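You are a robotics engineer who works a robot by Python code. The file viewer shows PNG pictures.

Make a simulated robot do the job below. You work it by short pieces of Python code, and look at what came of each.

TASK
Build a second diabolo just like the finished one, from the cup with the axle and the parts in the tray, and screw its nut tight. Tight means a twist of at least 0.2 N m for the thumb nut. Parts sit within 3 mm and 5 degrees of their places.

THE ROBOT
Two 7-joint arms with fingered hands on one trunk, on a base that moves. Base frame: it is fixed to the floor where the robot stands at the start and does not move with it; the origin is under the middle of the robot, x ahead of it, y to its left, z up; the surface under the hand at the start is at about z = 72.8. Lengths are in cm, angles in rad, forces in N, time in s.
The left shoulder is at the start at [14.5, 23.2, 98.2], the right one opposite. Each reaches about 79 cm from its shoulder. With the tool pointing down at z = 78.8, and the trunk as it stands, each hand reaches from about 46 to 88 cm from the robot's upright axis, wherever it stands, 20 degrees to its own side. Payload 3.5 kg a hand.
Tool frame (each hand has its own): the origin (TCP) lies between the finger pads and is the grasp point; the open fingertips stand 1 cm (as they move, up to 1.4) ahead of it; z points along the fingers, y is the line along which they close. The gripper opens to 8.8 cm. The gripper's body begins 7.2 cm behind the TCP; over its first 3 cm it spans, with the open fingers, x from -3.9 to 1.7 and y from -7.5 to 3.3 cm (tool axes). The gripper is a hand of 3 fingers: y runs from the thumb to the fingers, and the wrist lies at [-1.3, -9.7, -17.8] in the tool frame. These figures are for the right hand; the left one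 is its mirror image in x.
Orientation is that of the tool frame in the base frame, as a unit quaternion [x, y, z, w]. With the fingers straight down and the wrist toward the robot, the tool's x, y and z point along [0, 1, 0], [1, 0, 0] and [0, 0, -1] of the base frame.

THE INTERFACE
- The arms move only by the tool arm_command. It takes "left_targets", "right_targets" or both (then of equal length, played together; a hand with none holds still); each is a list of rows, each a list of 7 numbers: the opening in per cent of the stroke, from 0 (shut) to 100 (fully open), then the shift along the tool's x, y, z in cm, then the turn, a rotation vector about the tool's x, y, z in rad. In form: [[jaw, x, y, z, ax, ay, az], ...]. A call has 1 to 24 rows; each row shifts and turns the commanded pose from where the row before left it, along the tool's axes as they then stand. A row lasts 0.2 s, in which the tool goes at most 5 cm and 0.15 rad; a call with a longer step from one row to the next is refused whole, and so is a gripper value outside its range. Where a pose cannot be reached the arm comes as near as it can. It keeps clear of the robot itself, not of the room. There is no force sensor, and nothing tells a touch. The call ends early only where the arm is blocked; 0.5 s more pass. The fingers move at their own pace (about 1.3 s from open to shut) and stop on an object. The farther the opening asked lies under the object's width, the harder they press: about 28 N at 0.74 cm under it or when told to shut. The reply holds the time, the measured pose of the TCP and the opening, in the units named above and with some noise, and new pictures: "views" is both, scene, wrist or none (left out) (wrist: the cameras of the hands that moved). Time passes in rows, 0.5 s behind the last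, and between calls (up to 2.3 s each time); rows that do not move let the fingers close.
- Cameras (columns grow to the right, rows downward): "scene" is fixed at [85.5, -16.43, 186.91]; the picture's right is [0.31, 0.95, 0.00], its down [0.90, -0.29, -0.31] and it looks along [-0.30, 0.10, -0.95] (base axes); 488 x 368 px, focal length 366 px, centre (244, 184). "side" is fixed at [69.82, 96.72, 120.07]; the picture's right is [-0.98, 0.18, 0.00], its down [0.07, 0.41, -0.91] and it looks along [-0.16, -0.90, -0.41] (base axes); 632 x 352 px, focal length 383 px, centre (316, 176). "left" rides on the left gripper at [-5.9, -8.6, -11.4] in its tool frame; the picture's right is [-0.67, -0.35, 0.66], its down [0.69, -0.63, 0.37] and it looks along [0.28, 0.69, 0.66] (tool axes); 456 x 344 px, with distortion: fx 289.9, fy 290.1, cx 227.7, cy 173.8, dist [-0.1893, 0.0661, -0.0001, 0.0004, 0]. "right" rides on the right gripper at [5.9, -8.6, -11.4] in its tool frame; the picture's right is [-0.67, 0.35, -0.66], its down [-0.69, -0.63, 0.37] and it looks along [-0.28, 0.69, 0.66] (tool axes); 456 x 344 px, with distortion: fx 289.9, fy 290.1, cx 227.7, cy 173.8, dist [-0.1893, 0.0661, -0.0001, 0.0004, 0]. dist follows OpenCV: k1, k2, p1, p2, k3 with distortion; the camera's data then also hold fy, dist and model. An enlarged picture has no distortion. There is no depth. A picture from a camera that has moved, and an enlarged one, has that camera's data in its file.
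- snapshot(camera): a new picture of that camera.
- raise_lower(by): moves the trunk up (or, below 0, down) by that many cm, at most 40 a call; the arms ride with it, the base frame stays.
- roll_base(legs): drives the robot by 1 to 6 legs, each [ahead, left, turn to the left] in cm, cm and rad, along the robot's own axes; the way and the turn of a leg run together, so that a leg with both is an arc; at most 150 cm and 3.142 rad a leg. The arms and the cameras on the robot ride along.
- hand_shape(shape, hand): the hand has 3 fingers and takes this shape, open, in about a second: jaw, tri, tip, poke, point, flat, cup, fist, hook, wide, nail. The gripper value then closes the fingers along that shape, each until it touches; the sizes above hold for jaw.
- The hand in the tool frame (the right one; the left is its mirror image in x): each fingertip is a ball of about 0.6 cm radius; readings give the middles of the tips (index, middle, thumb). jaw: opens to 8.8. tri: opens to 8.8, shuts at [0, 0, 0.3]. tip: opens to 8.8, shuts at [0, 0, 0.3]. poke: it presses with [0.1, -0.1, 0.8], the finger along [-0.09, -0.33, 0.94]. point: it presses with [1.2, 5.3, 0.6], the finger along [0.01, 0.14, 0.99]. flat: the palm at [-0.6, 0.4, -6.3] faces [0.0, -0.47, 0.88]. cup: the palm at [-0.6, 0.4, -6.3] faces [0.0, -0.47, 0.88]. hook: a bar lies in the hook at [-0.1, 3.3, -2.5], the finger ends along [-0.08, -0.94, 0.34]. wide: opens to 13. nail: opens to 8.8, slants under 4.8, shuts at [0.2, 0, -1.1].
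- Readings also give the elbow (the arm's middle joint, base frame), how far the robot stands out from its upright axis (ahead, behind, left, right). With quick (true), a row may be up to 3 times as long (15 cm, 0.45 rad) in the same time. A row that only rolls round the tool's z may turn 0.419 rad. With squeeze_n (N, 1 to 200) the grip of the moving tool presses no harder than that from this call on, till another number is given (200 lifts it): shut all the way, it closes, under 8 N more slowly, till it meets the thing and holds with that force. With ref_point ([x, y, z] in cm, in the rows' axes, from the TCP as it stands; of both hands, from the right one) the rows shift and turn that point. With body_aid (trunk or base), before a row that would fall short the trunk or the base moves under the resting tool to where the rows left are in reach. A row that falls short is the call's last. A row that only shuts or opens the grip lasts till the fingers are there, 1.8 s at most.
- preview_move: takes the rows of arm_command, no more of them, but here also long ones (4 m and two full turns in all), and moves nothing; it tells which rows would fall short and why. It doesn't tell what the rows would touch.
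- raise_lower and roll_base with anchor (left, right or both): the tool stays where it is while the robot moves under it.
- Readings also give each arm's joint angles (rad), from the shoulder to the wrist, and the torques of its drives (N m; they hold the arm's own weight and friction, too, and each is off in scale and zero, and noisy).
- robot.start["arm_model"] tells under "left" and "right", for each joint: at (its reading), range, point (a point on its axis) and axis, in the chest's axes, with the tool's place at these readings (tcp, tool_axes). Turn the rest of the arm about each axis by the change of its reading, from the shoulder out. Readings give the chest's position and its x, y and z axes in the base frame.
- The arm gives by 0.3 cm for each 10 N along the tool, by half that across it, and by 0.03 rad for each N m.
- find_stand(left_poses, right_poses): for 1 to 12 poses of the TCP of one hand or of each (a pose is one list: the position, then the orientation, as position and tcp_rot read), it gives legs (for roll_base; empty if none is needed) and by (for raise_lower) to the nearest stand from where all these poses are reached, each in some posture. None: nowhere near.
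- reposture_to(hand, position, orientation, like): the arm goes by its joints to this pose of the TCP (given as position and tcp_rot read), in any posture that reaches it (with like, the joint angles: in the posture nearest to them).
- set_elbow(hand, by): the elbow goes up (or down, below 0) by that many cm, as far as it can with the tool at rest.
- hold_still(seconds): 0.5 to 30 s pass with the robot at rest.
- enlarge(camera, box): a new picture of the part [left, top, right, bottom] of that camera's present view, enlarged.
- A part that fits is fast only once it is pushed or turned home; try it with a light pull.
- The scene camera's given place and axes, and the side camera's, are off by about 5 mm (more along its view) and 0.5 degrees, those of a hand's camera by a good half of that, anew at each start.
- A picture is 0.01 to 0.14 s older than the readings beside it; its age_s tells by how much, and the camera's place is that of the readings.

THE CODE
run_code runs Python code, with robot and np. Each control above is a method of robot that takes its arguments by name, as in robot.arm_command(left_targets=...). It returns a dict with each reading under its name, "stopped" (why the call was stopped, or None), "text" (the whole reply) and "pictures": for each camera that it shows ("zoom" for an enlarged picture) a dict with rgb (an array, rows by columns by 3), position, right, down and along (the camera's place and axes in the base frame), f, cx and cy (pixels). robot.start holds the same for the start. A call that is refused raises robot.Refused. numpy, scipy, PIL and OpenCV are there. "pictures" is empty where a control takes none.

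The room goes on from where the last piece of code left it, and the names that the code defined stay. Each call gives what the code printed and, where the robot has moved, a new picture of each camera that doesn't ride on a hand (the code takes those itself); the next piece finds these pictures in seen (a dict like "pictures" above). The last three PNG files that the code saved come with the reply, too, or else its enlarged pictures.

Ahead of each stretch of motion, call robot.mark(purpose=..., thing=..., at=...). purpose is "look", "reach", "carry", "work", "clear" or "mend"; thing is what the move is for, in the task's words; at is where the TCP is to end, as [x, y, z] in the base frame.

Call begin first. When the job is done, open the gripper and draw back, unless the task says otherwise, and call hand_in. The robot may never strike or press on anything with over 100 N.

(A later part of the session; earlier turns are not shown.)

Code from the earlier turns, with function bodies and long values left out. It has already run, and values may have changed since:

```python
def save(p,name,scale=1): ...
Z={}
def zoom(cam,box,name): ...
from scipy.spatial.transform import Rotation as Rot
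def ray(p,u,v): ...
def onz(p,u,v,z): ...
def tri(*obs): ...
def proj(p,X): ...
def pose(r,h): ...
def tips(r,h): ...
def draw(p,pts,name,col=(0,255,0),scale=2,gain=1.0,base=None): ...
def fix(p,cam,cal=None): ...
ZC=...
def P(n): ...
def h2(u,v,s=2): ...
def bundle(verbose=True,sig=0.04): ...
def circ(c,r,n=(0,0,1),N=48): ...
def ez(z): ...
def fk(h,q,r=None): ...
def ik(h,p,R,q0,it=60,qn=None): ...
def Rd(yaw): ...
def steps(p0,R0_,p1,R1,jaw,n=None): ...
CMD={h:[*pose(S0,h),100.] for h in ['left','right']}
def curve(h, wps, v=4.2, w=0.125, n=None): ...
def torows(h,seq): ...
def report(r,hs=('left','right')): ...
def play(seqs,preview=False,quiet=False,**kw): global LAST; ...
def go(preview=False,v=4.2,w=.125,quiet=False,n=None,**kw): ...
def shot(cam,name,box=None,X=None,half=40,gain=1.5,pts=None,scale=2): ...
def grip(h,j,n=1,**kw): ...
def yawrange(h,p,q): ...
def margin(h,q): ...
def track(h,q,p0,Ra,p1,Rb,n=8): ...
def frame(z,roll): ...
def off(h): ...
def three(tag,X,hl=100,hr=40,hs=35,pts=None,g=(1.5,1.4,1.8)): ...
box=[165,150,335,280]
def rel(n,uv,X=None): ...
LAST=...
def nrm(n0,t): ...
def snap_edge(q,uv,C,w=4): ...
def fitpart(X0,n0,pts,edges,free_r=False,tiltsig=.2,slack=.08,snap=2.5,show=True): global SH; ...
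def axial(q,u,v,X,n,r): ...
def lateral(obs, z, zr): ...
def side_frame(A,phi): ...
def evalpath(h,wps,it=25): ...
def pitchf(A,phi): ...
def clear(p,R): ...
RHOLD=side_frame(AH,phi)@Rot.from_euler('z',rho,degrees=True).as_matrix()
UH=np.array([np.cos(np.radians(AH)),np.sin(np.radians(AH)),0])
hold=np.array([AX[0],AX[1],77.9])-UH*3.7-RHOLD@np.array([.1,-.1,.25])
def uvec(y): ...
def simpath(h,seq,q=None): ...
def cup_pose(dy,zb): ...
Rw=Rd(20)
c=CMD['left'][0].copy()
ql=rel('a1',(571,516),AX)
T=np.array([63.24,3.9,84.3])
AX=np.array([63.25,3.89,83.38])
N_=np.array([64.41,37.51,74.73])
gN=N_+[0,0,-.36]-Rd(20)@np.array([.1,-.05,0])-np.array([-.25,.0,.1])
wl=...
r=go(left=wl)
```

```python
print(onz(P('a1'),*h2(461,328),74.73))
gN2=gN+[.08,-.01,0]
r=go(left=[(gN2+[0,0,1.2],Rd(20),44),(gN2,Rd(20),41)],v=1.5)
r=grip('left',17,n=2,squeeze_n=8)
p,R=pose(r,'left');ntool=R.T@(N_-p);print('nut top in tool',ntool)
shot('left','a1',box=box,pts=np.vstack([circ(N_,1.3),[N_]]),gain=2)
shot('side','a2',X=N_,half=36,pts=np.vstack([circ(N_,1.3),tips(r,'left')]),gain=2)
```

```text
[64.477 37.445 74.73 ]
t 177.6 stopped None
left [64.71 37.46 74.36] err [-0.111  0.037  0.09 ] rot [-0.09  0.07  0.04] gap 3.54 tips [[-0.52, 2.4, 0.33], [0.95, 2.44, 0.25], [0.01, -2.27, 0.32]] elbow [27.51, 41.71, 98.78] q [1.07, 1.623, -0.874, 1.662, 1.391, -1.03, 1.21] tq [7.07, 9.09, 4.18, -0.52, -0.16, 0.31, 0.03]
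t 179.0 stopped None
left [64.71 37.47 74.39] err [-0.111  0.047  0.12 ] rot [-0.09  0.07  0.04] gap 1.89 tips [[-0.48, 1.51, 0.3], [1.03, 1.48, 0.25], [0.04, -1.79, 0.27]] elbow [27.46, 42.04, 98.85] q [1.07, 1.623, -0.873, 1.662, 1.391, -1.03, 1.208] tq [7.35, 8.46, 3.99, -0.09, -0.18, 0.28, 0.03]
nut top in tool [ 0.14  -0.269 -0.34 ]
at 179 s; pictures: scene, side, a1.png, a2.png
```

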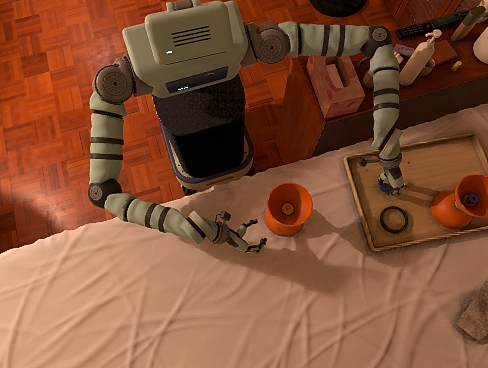

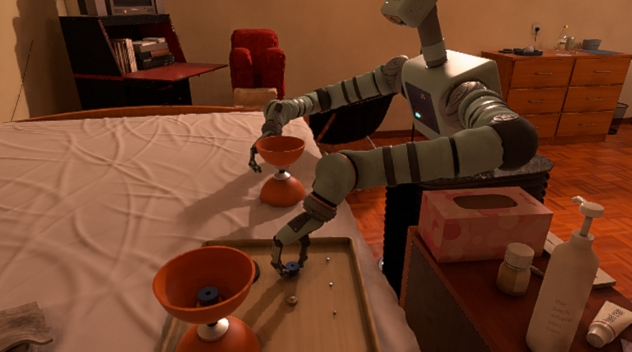

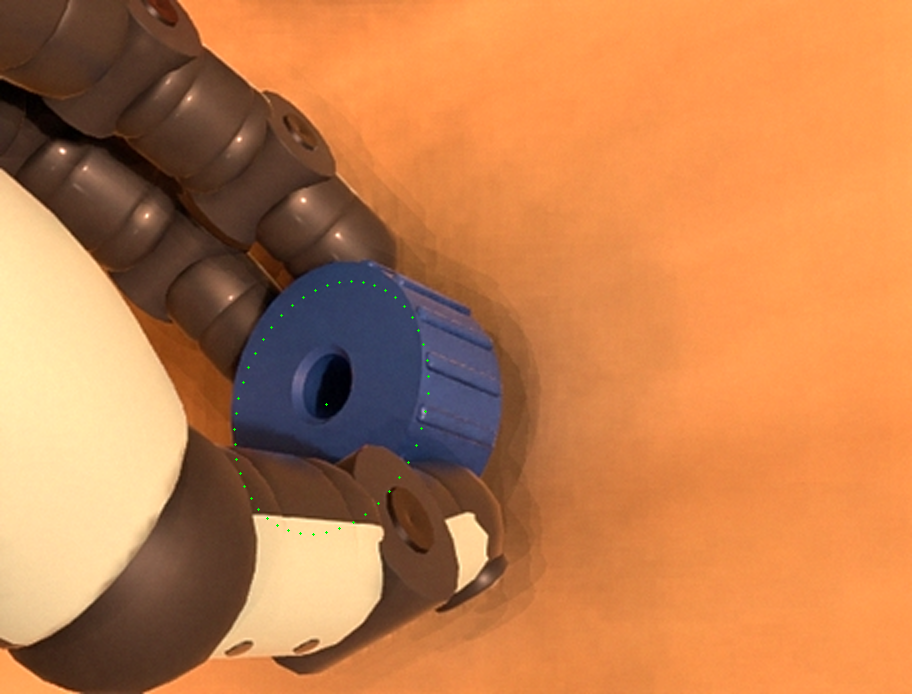

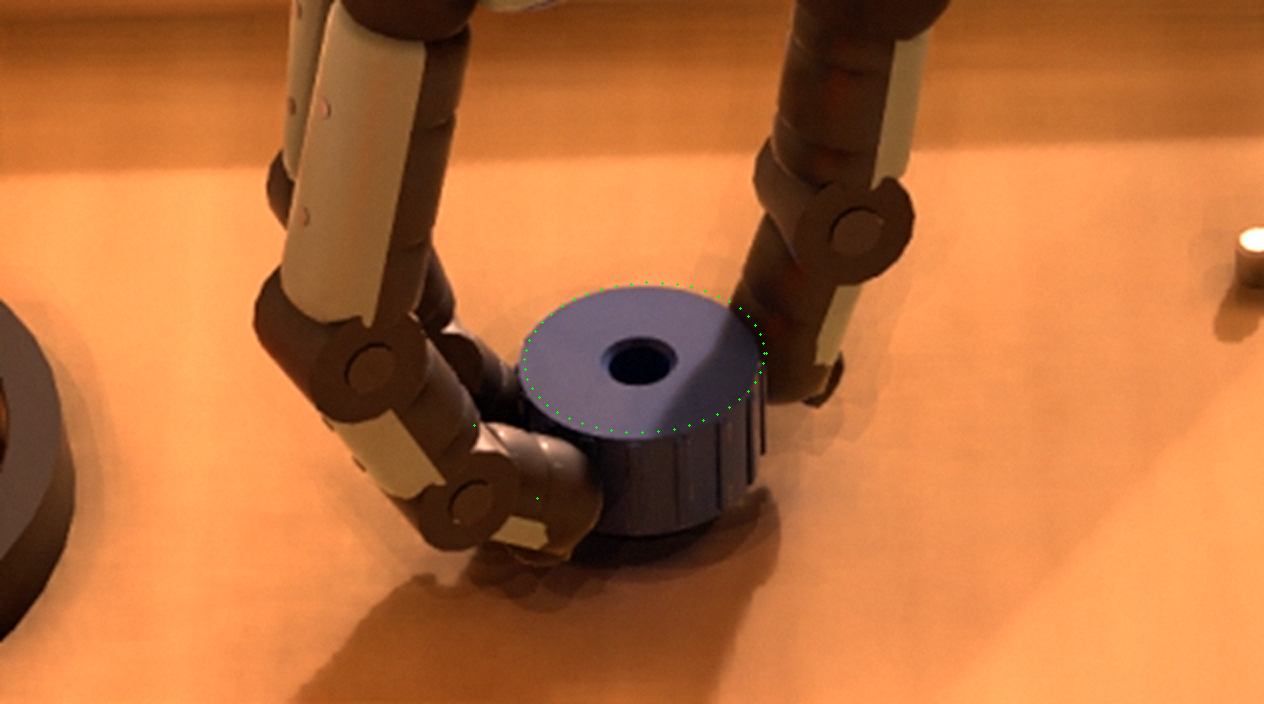

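```python
robot.mark(purpose='carry',thing='thumb nut',at=[63.3,3.9,84.6])
r=go(left=[(gN2+[-.05,0,1.2],Rd(20),17),(gN2+[0,0,4.5],Rd(20),17)],v=1.5)
p,R=pose(r,'left');Nt=p+R@np.array([.1,-.12,-.36])
pts=np.vstack([circ(Nt,1.3),[Nt]])
shot('left','a1',box=box,pts=pts,gain=2)
shot('side','a2',X=Nt-[0,0,.6],half=30,pts=pts,gain=2.2)
shot('scene','a3',X=Nt,half=12,pts=pts,gain=2)
```

```text
t 180.3 stopped None
left [64.53 37.57 78.94] err [-0.291  0.147  0.17 ] rot [-0.09  0.07  0.04] gap 1.9 tips [[-0.48, 1.51, 0.3], [1.03, 1.47, 0.36], [0.04, -1.79, 0.27]] elbow [26.88, 42.08, 100.57] q [1.129, 1.677, -0.836, 1.676, 1.513, -1.122, 1.173] tq [7.53, 7.67, 4.32, -0.53, -0.1, 0.28, -0.01]
at 180 s; pictures: scene, side, a1.png, a2.png, a3.png
```

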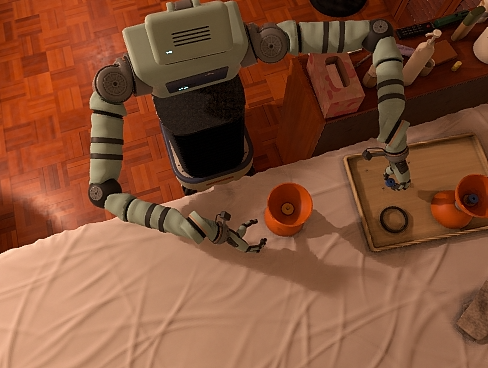

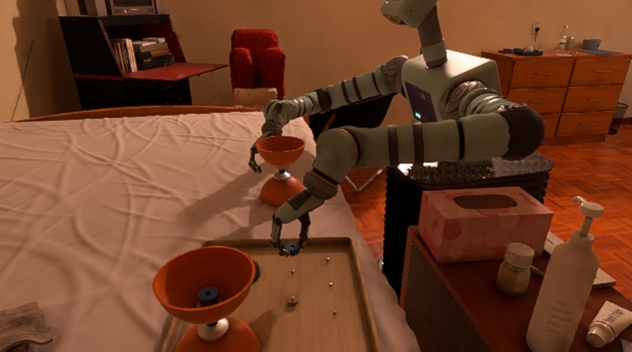

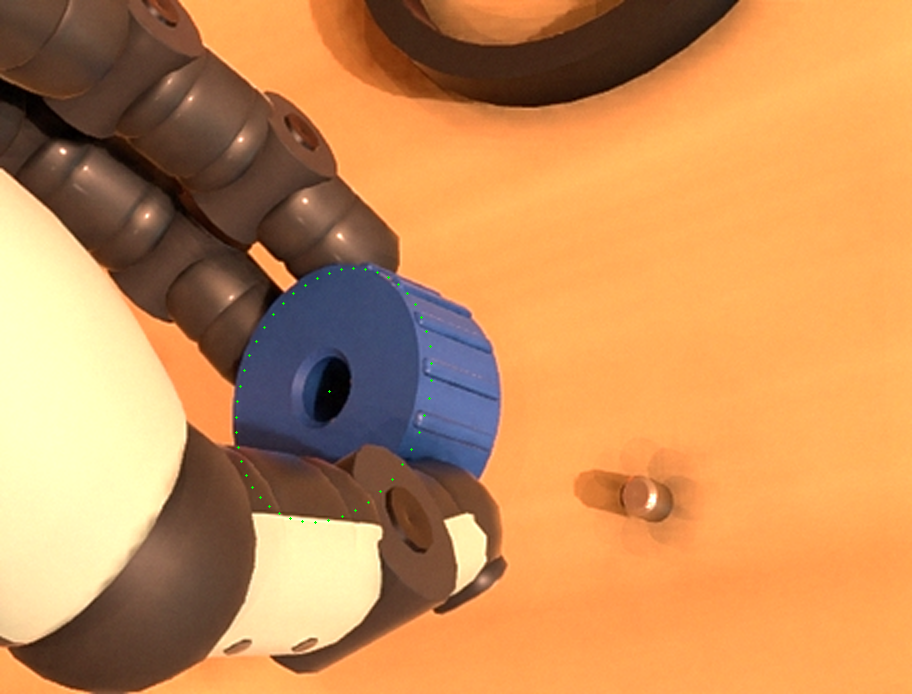

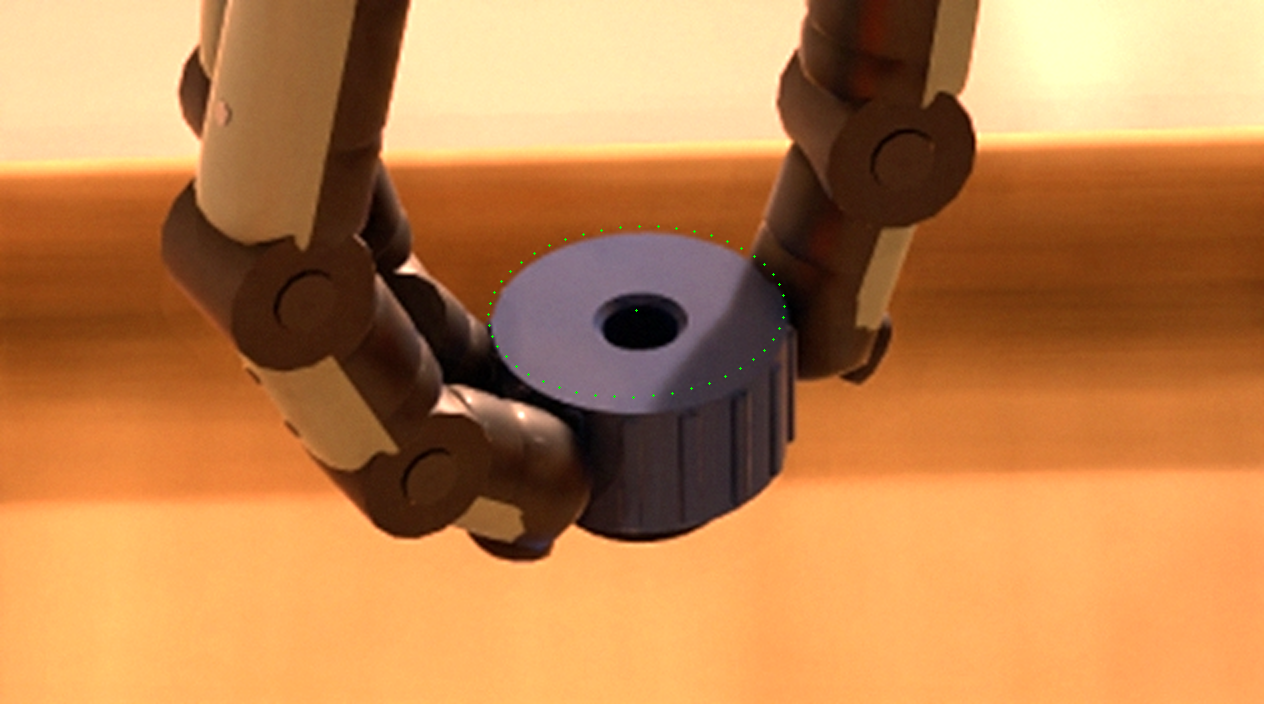

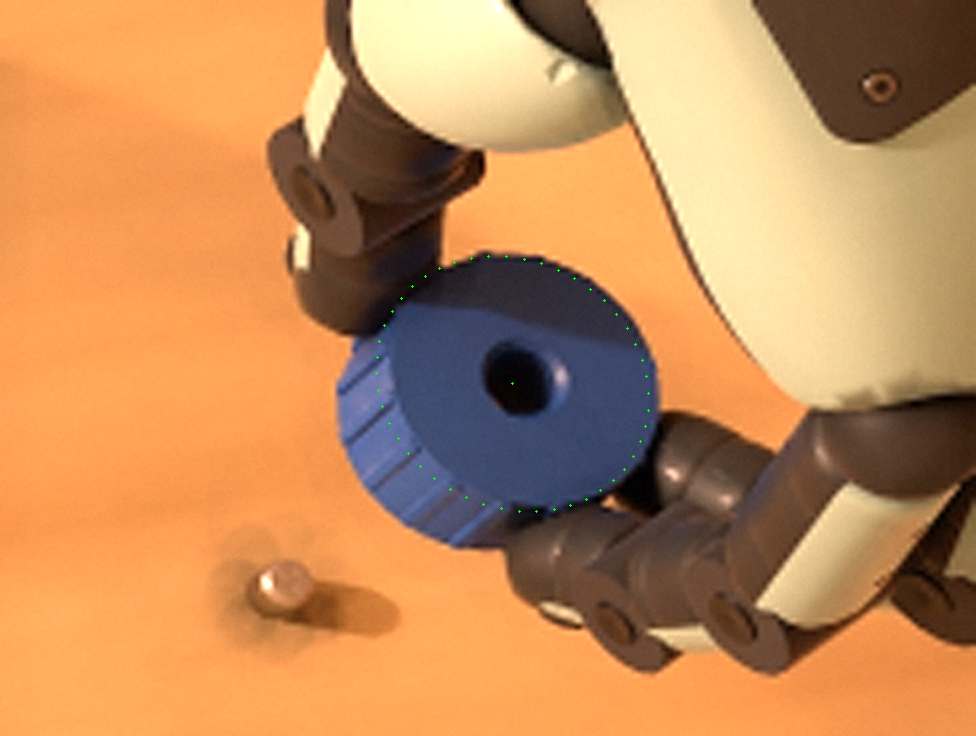

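```python
a1,a2,a3=P('a1'),P('a2'),P('a3')
X,n=fitpart(Nt,np.array([0,0,1.]),[(a1,0,321,388),(a2,0,640,321),(a3,0,526,379)],
 [(a1,1.3,0,[(300,276),(260,322),(238,380),(234,430),(408,305),(418,350),(414,410)]),
  (a1,1.3,-1.3,[(499,405),(494,365),(495,445)]),
  (a2,1.3,0,[(650,232),(560,250),(495,310),(630,414),(700,406),(760,372)]),
  (a2,1.3,-1.3,[(640,533),(700,524)]),
  (a3,1.3,0,[(500,253),(590,277),(645,335),(658,390),(600,497),(540,509),(450,475),(405,415)]),
  (a3,1.3,-1.3,[(340,430),(375,490),(440,540)])],slack=.05)
p,R=pose(LAST,'left');ntool=R.T@(X-p);nn=R.T@n;print(X,n,ntool,nn,np.degrees(np.arccos(n[2])))
SHn=SH.copy()
draw(a1,np.vstack([circ(X+SH[0],1.3,n),circ(X+SH[0]-1.3*n,1.3,n)]),'b1.png',gain=2)
draw(a2,np.vstack([circ(X+SH[1],1.3,n),circ(X+SH[1]-1.3*n,1.3,n),circ(X+SH[1]-1.8*n,.8,n)]),'b2.png',gain=2.4);
```

```text
res [-0.01 -0.   -0.    0.   -0.01  0.01 -0.01 -0.   -0.    0.   -0.   -0.    0.    0.   -0.    0.   -0.   -0.   -0.   -0.   -0.    0.    0.01 -0.02
 -0.   -0.01  0.01  0.01 -0.06  0.01 -0.   -0.   -0.01  0.01  0.  ] k 0.0 shifts [[0.05, -0.03, 0.01], [-0.03, 0.02, -0.02], [-0.01, 0.01, 0.01]]
[64.402 37.749 79.296] [-0.009  0.041  0.999] [ 0.212 -0.059 -0.356] [ 0.041  0.004 -0.999] 2.4174685012196755
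at 180 s; pictures: b1.png, b2.png
```

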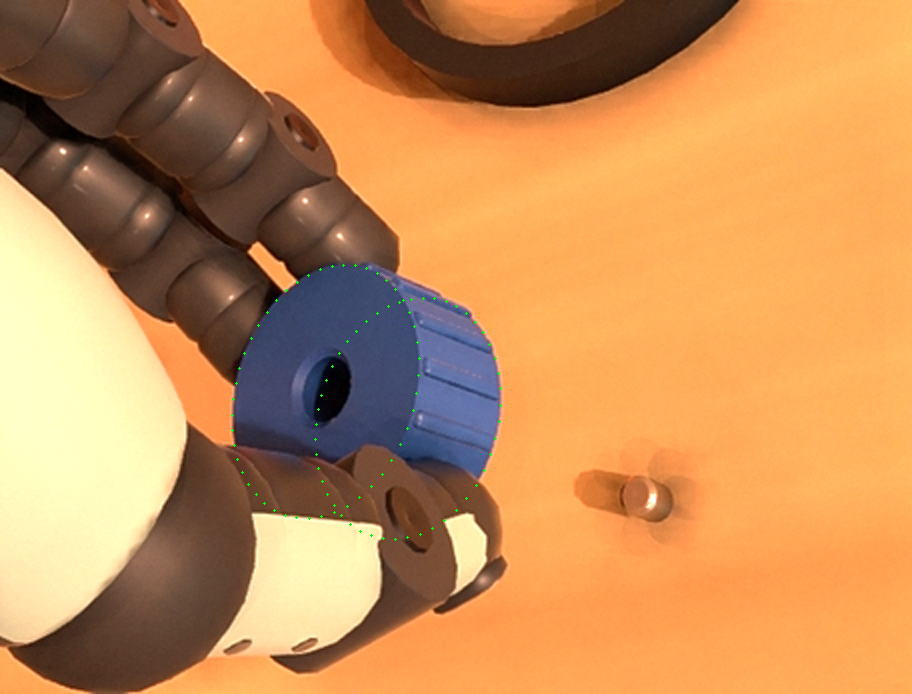

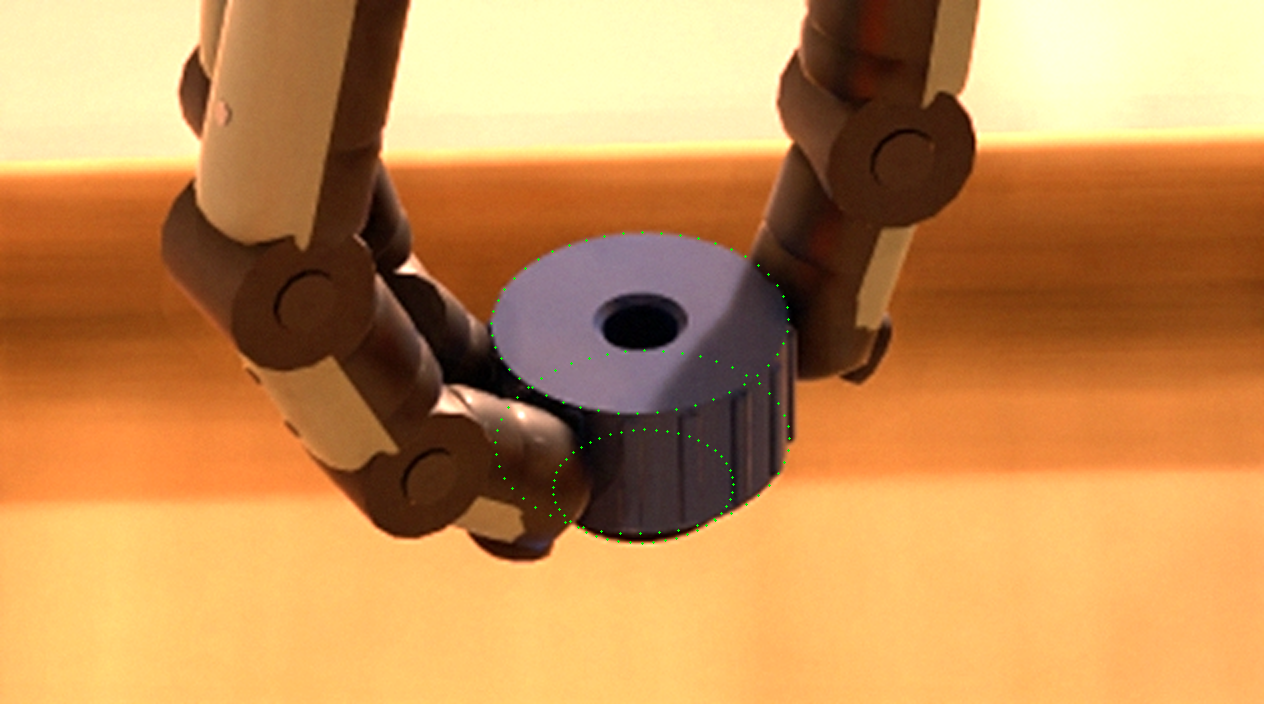

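```python
ax_=np.cross(nn,[0,0,-1.]);Rc=Rot.from_rotvec(ax_/np.linalg.norm(ax_)*np.arccos(-nn[2])).as_matrix()
Rn=lambda y:Rd(y)@Rc
print(Rn(20)@nn)
r=robot.hand_shape(shape='poke',hand='right');LAST=r;CMD['right'][2]=100
report(r,['right'])
o_=np.array([-.1,-.06,.22]);tN=AX+[0,0,1.8]-Rn(20)@ntool-o_   # nut's underside at the tip
hold=np.array([64.55,0.15,77.9]);oR=off('right');print(oR,clear(hold,RHOLD))
wl=[(np.array([64.4,34,86.]),Rd(20),17),(np.array([63.8,16,92.]),Rn(20),17),(tN+[0,1.0,5.6],Rn(20),17),(tN+[0,0,2.0],Rn(20),17)]
wr=[(hold-np.array([0,-.3,0])-2.5*UH+[0,0,.7],RHOLD,100),(hold-np.array([0,-.3,0])+[0,0,.7],RHOLD,100)]
print(evalpath('left',wl),evalpath('right',wr))
shot('right','a1',gain=1.4)
```

```text
[-0.  0.  1.]
t 181.9 stopped None
right [66.2  -5.76 77.89] err [-0.084 -0.324 -0.008] rot [-0.13 -0.27  0.17] gap 0.01 tips [[0.12, 0.48, 0.33], [-0.79, -0.15, -3.59], [1.01, 0.2, -3.15]] elbow [42.82, -45.05, 86.72] q [1.375, 0.735, -0.908, 1.529, -1.965, 0.838, -2.058] tq [14.32, 4.97, 6.13, 1.48, 0.21, -0.29, -0.07]
[-0.084 -0.324 -0.008] (np.float64(2.5), np.float64(4.4), np.float64(-0.3))
(0.61, 1.18, 5.0, 0.16, 101, [2.0, 1.0, -1.3, 1.9, 1.8, -2.0, 2.3]) (0.79, 0.78, 0.8, 0.11, 87, [1.5, 0.6, -1.0, 1.5, -2.1, 0.8, -1.8])
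at 182 s; pictures: scene, side, a1.png
```

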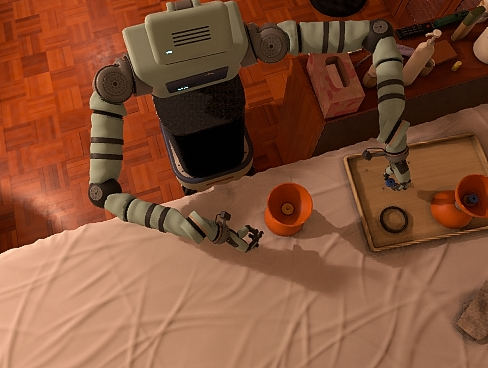

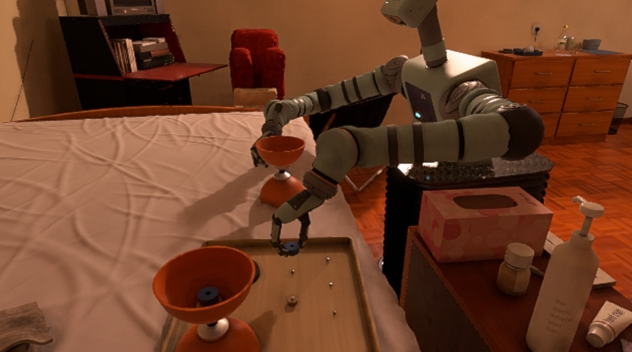

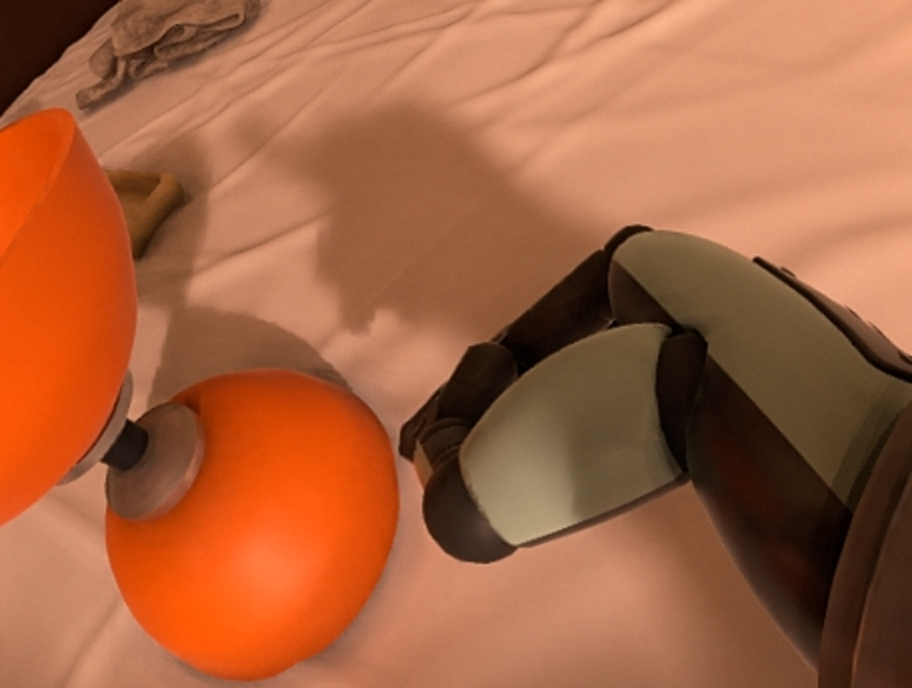

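```python
hold=np.array([64.02,0.38,78.16])
wr=[(hold-3*UH+[0,0,.7],RHOLD,100),(hold+[0,0,.6],RHOLD,100)]
print(clear(hold+[0,-.3,.6],RHOLD))
r=go(left=wl,right=wr)
TQ0=np.array(r['right_joint torques'])
p,R=pose(r,'left');Nt=p+R@ntool;print('nut',Nt,'rtip',tips(r,'right')[0])
shot('left','a1',box=box,pts=np.vstack([[Nt],[AX]]),gain=2.4)
shot('side','a2',X=AX+[0,0,1],half=48,pts=np.vstack([tips(r,'right')[:1],[Nt]]))
shot('scene','a3',X=Nt,half=12,pts=np.vstack([[Nt],[AX]]),gain=2.4)
```

```text
(np.float64(2.1), np.float64(5.2), np.float64(-1.2))
t 185.7 stopped None
left [63.23  3.59 86.72] err [-0.244 -0.195  0.124] rot [-0.06 -0.03  0.3 ] gap 1.95 tips [[-0.5, 1.38, 0.38], [0.92, 1.43, 0.3], [-0.04, -1.83, 0.28]] elbow [43.66, 27.64, 101.75] q [1.855, 1.012, -1.15, 1.913, 1.815, -2.171, 2.335] tq [11.53, 2.6, 4.01, -0.38, -0.48, -0.07, -0.04]
right [63.96  0.34 78.78] err [-0.06 -0.04  0.02] rot [-0.13 -0.27  0.17] gap 0.01 tips [[0.13, -0.26, 0.21], [-0.79, -0.29, -4.01], [0.49, -0.35, -3.35]] elbow [44.49, -41.31, 86.75] q [1.44, 0.621, -0.965, 1.559, -2.166, 0.848, -1.824] tq [14.49, 3.66, 6.36, 1.78, 0.13, -0.44, -0.03]
nut [63.105  3.754 87.084] rtip [63.688  0.552 78.877]
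at 186 s; pictures: scene, side, a1.png, a2.png, a3.png
```

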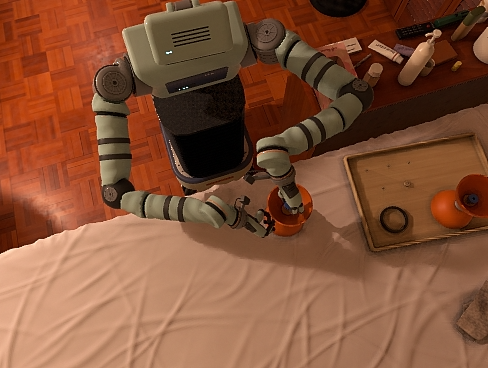

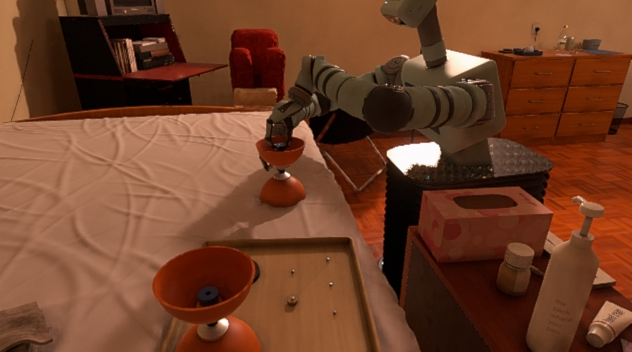

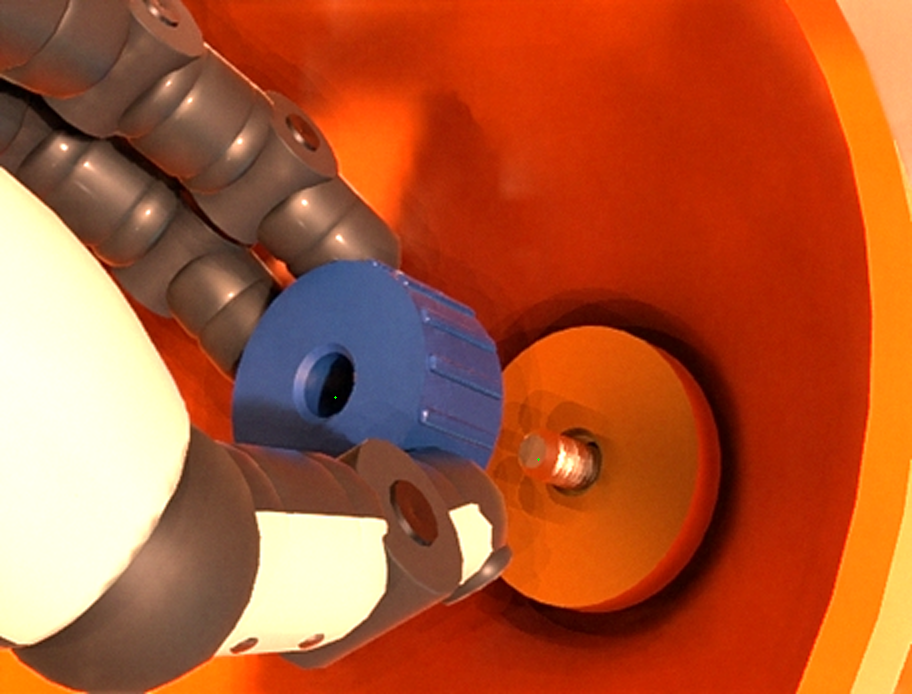

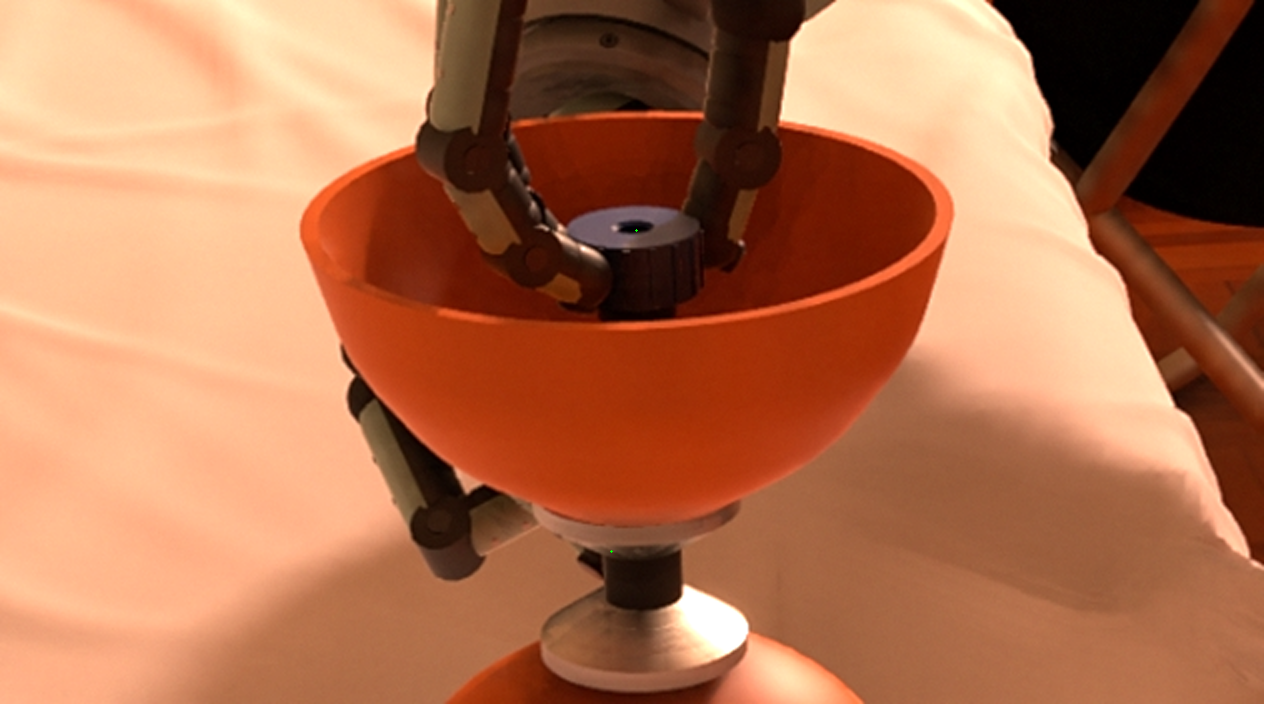

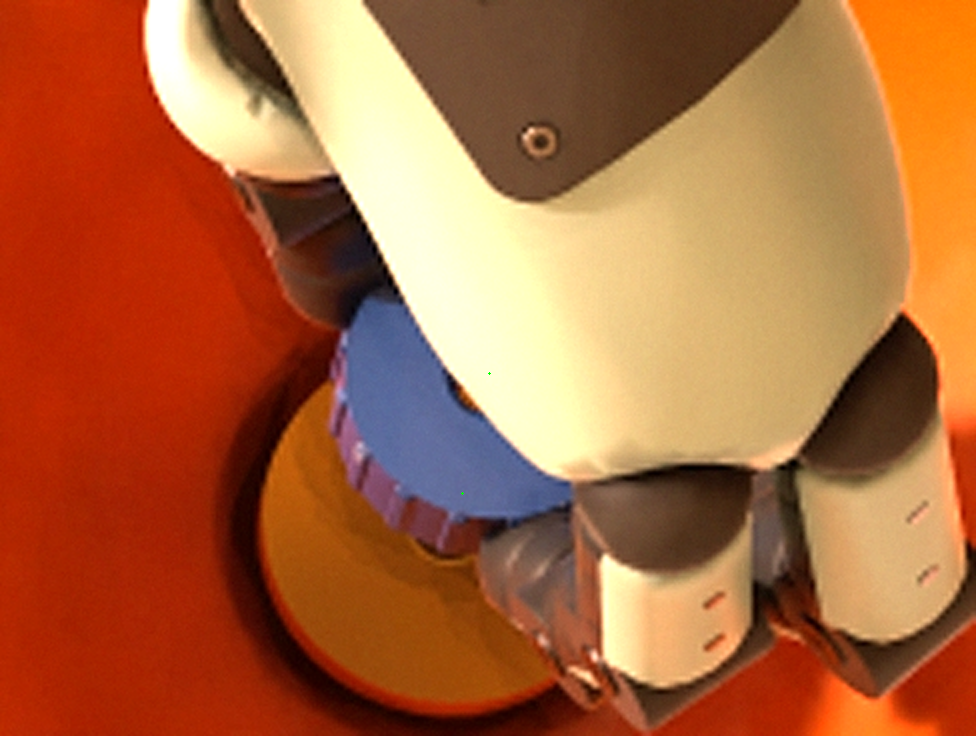

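```python
def jacF(h,r):
    q=np.array(r[h+'_joint angles']);p0_,R0_=fk(h,q)[:2];J=np.zeros((6,7))
    for i in range(7):
        dq=q.copy();dq[i]+=1e-4;p1_,R1_=fk(h,dq)[:2];J[:3,i]=(p1_-p0_)/1e-4/100;J[3:,i]=Rot.from_matrix(R1_@R0_.T).as_rotvec()/1e-4
    return J
def force(h,r,tq0):
    J=jacF(h,r);w=1/np.array([.35,.35,.25,.3,.1,.06,.04]);d=np.array(r[h+'_joint torques'])-tq0
    return np.linalg.lstsq((J[:3].T)*w[:,None],d*w,rcond=None)[0]
robot.mark(purpose='work',thing='cup with the axle (steady it)',at=[64.0,0.3,77.9])
c=CMD['right'][0].copy()
r=play({'right':[(c-[0,0,z],RHOLD,100) for z in (.3,.6,.8,.95)]})
print('force by arm',force('right',r,TQ0),tips(r,'right')[0])
shot('right','a4',box=[60,130,260,280],gain=1.4)
shot('left','a1',box=box,pts=np.vstack([[Nt],[AX]]),gain=2.4)
```

```text
t 186.7 stopped None
right [63.89  0.43 77.94] err [-0.13  0.05  0.13] rot [-0.13 -0.27  0.17] gap 0.01 tips [[0.13, -0.26, 0.21], [-0.79, -0.29, -4.01], [0.49, -0.35, -3.35]] elbow [44.09, -41.29, 86.1] q [1.424, 0.614, -0.97, 1.55, -2.168, 0.831, -1.829] tq [13.41, 3.06, 5.15, 1.75, 0.13, -0.2, -0.07]
force by arm [-0.142  1.454 -2.511] [63.618  0.642 78.037]
at 187 s; pictures: scene, side, a4.png, a1.png
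```

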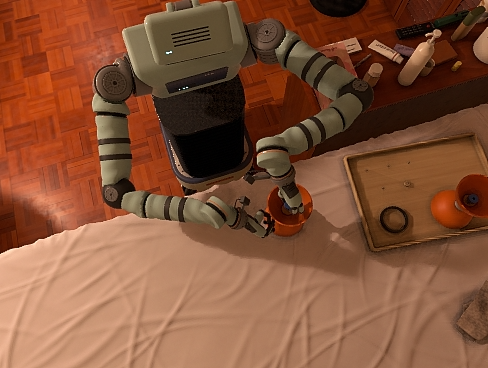

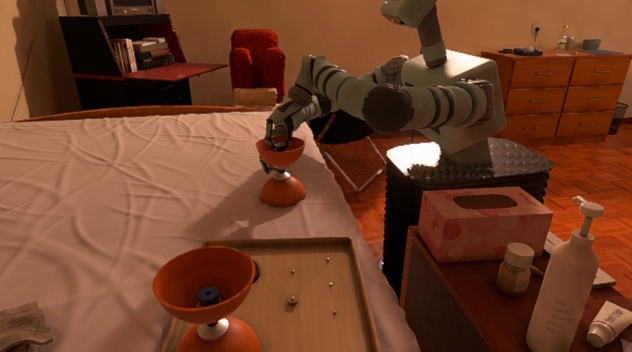

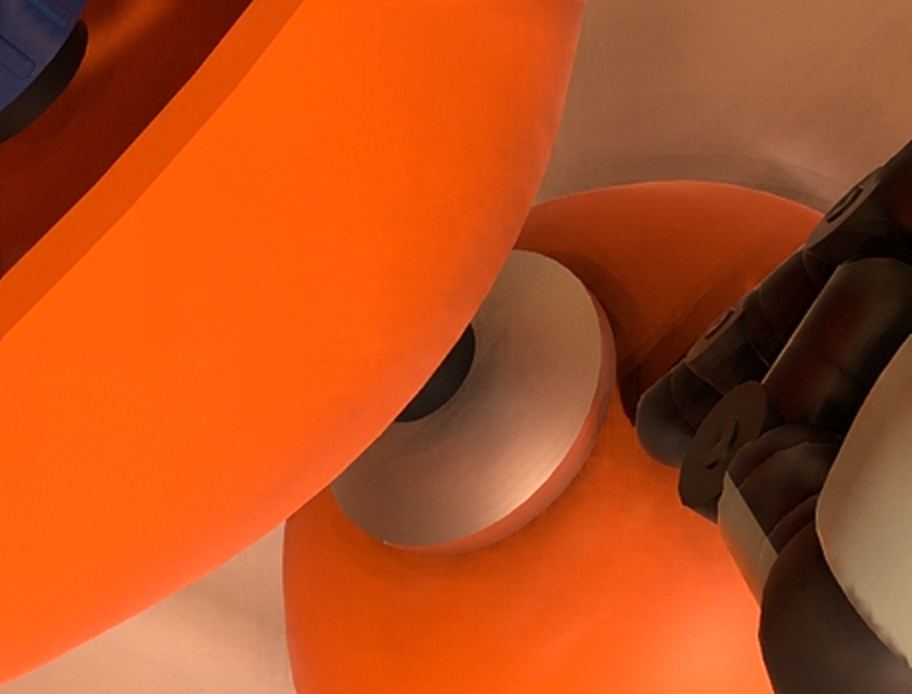

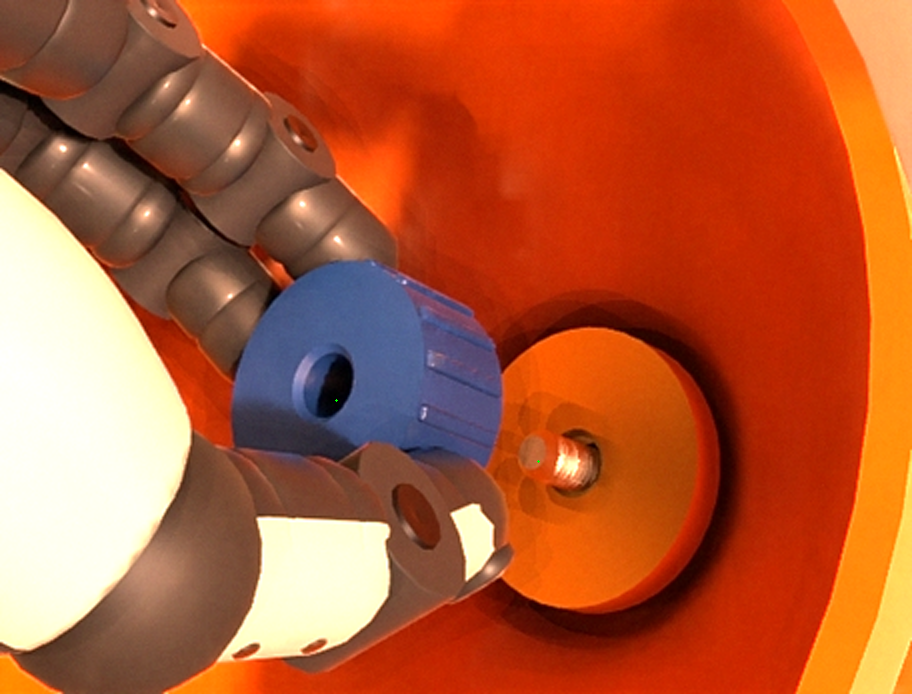

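```python
c=CMD['right'][0].copy()
r=play({'right':[(c-[0,0,z],RHOLD,100) for z in (.13,.25)]})
print('force by arm',force('right',r,TQ0),tips(r,'right')[0])
shot('left','a1',box=box,gain=2.4)
shot('right','a4',X=Nt-[0,0,.8],half=70,gain=2)
shot('side','a2',X=Nt-[0,0,.6],half=20,gain=2.4)
Z['a3']=robot.enlarge(camera='scene',box=[277,196,301,214])['pictures']['zoom'];ZC['a3']='scene'
```

```text
t 187.2 stopped None
right [63.88  0.16 77.74] err [-0.14 -0.22  0.18] rot [-0.13 -0.27  0.17] gap 0.01 tips [[0.13, -0.26, 0.21], [-0.79, -0.29, -4.01], [0.49, -0.35, -3.35]] elbow [44.31, -41.54, 86.39] q [1.421, 0.614, -0.969, 1.546, -2.164, 0.826, -1.834] tq [10.87, 3.24, 2.89, 1.36, 0.07, 0.54, -0.26]
force by arm [-1.799  0.153 -6.884] [63.608  0.372 77.837]
at 187 s; pictures: scene, side, a1.png, a4.png, a2.png
```

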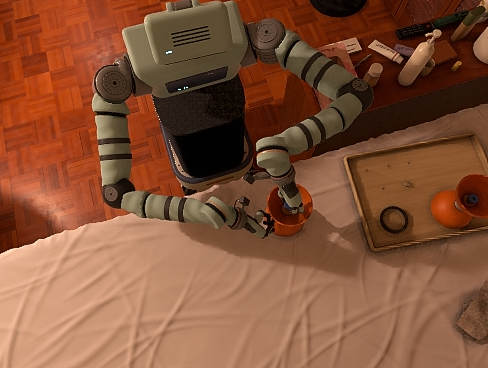

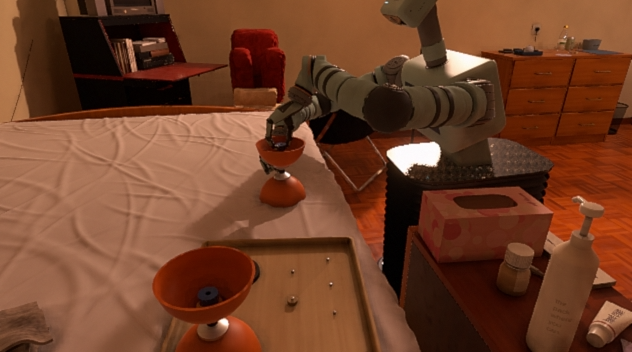

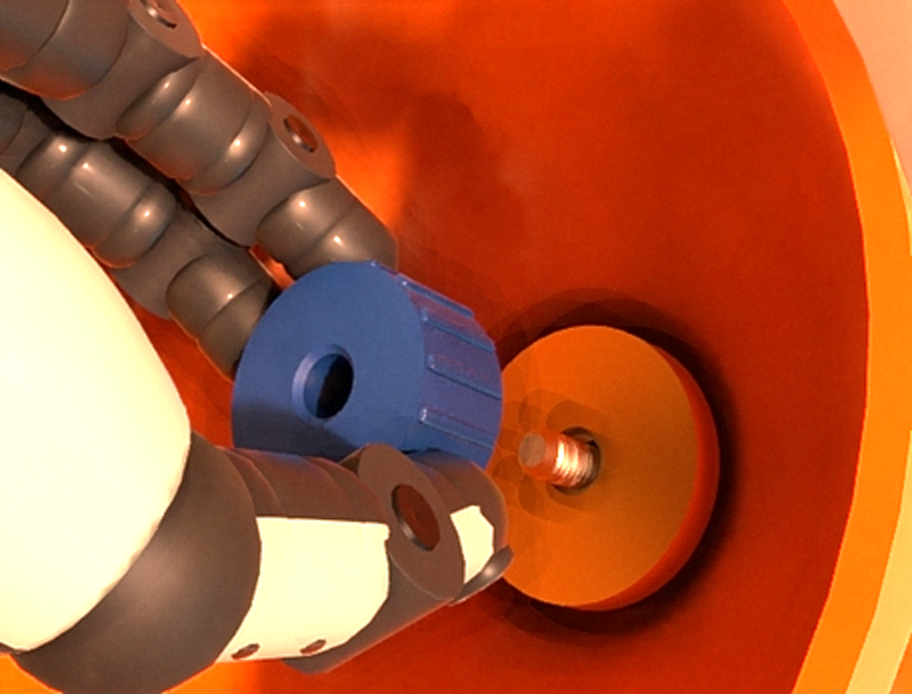

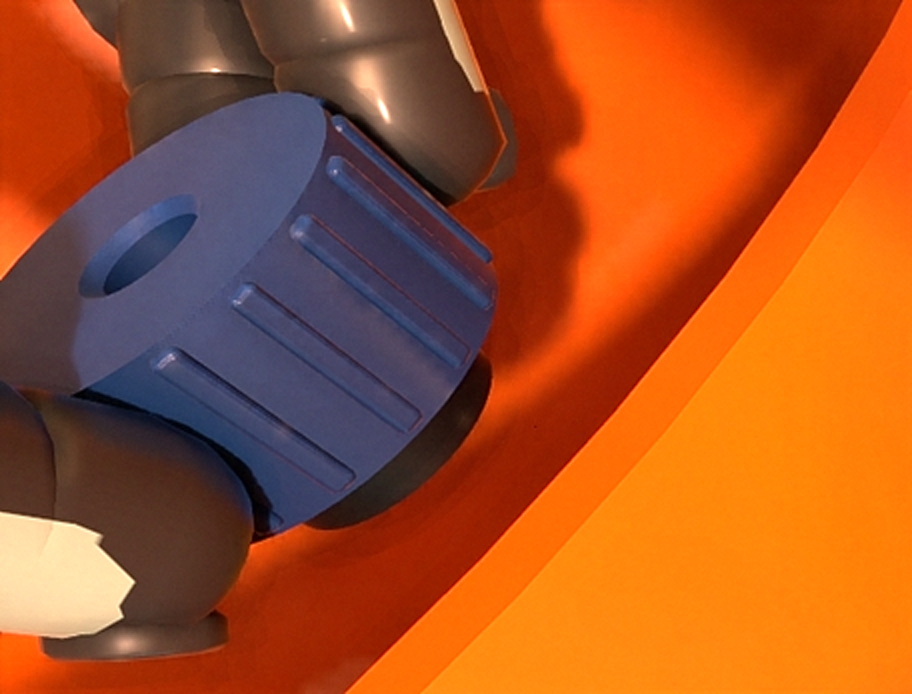

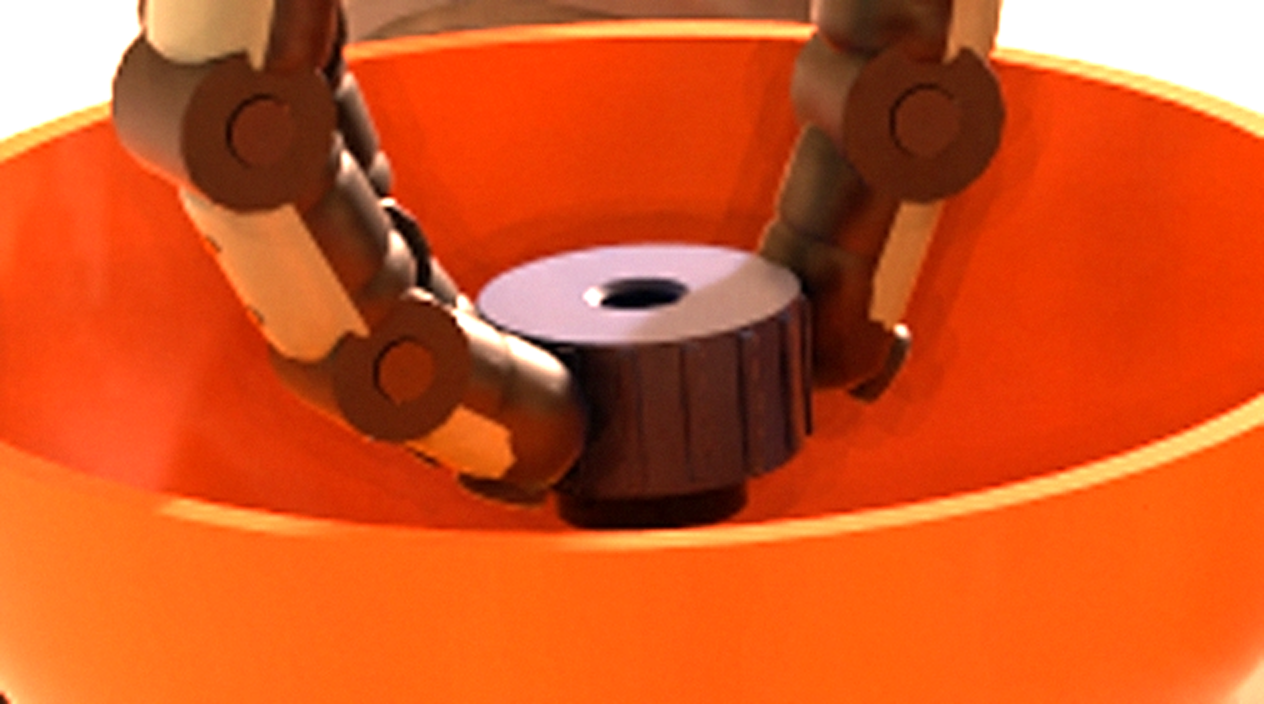

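```python
ql=rel('a1',(533,452),AX);qs=P('a2');qr=P('a4')
shot('scene','a3',X=Nt,half=12,gain=2.4);qc=P('a3')
X,n=fitpart(Nt,np.array([0,0,1.]),[(ql,0,323,385),(qs,0,637,295),(qr,0,138,246)],
 [(ql,1.3,0,[(300,274),(260,320),(237,378),(232,425),(410,303),(421,350),(416,410)]),
  (ql,1.3,-1.3,[(502,400),(497,362),(497,440)]),
  (qs,1.3,0,[(650,243),(560,255),(490,283),(630,346),(700,339),(770,320)]),
  (qr,1.3,0,[(280,92),(200,118),(120,167),(40,238),(329,125),(300,200),(235,282),(150,352)]),
  (qr,1.3,-1.3,[(495,310),(465,372),(400,455),(330,510)]),
  (qc,1.3,0,[(350,335),(348,395),(375,458),(430,502),(490,519)])],slack=.04)
print(X,n,'bottom',X-1.8*n,'offset',X-1.8*n-AX)
print(tri((ql,*h2(323,385)),(qs,*h2(637,295))))
draw(qc,np.vstack([circ(X,1.3,n),circ(np.array([63.267,3.859,82.509]),1.7)]),'a3.png',gain=2.4);
```

```text
a1 shift [-0.074 -0.012 -0.039]
res [-0.   -0.01 -0.   -0.02  0.01  0.01 -0.   -0.03 -0.    0.   -0.    0.   -0.04  0.01 -0.01  0.   -0.01 -0.01  0.    0.    0.   -0.    0.    0.01
  0.01  0.   -0.01  0.01 -0.04  0.03 -0.01 -0.    0.01  0.01  0.01 -0.   -0.02  0.01  0.  ] k 0.0 shifts [[-0.02, 0.0, 0.0], [-0.01, 0.0, -0.01], [0.07, -0.01, 0.0], [-0.01, -0.0, 0.0]]
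[63.137  3.731 87.222] [ 0.008 -0.037  0.999] bottom [63.123  3.799 85.423] offset [-0.127 -0.091  2.043]
(array([63.123,  3.751, 87.205]), array([0.003, 0.003]))
at 187 s; pictures: a3.png
```

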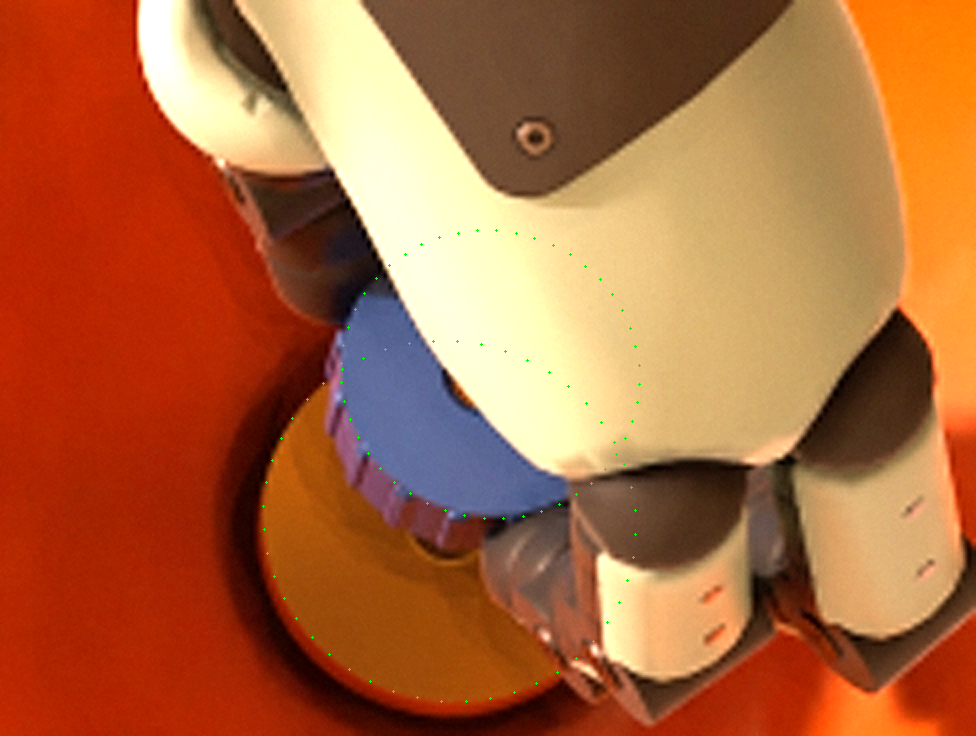

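```python
robot.mark(purpose='carry',thing='thumb nut',at=[63.3,3.8,84.5])
c,Rcur,_=CMD['left'];nb=np.array([.18,-.06,1.44])
Rc2=Rot.from_rotvec(Rot.from_matrix(Rc).as_rotvec()*.25).as_matrix();R2=Rd(20)@Rc2
c2=c+Rcur@nb-R2@nb+np.array([.127,.095,-1.75])
r=go(left=[(c2,R2,17)],v=1.0)
TQL=np.array(r['left_joint torques'])
shot('left','a1',box=box,gain=2.4)
shot('scene','a3',X=AX,half=12,gain=2.6)
shot('right','a4',X=AX+[0,0,2],half=70,gain=2)
```

```text
t 188.3 stopped None
left [63.49  3.87 85.  ] err [-0.1   -0.053  0.148] rot [0.3  0.09 0.11] gap 1.98 tips [[-0.5, 1.38, 0.38], [0.92, 1.43, 0.3], [0.01, -1.83, 0.31]] elbow [43.46, 28.37, 100.34] q [1.799, 1.019, -1.136, 1.927, 1.749, -2.117, 2.316] tq [11.73, 2.94, 4.05, 0.05, -0.44, -0.08, 0.03]
at 188 s; pictures: scene, side, a1.png, a3.png, a4.png
```

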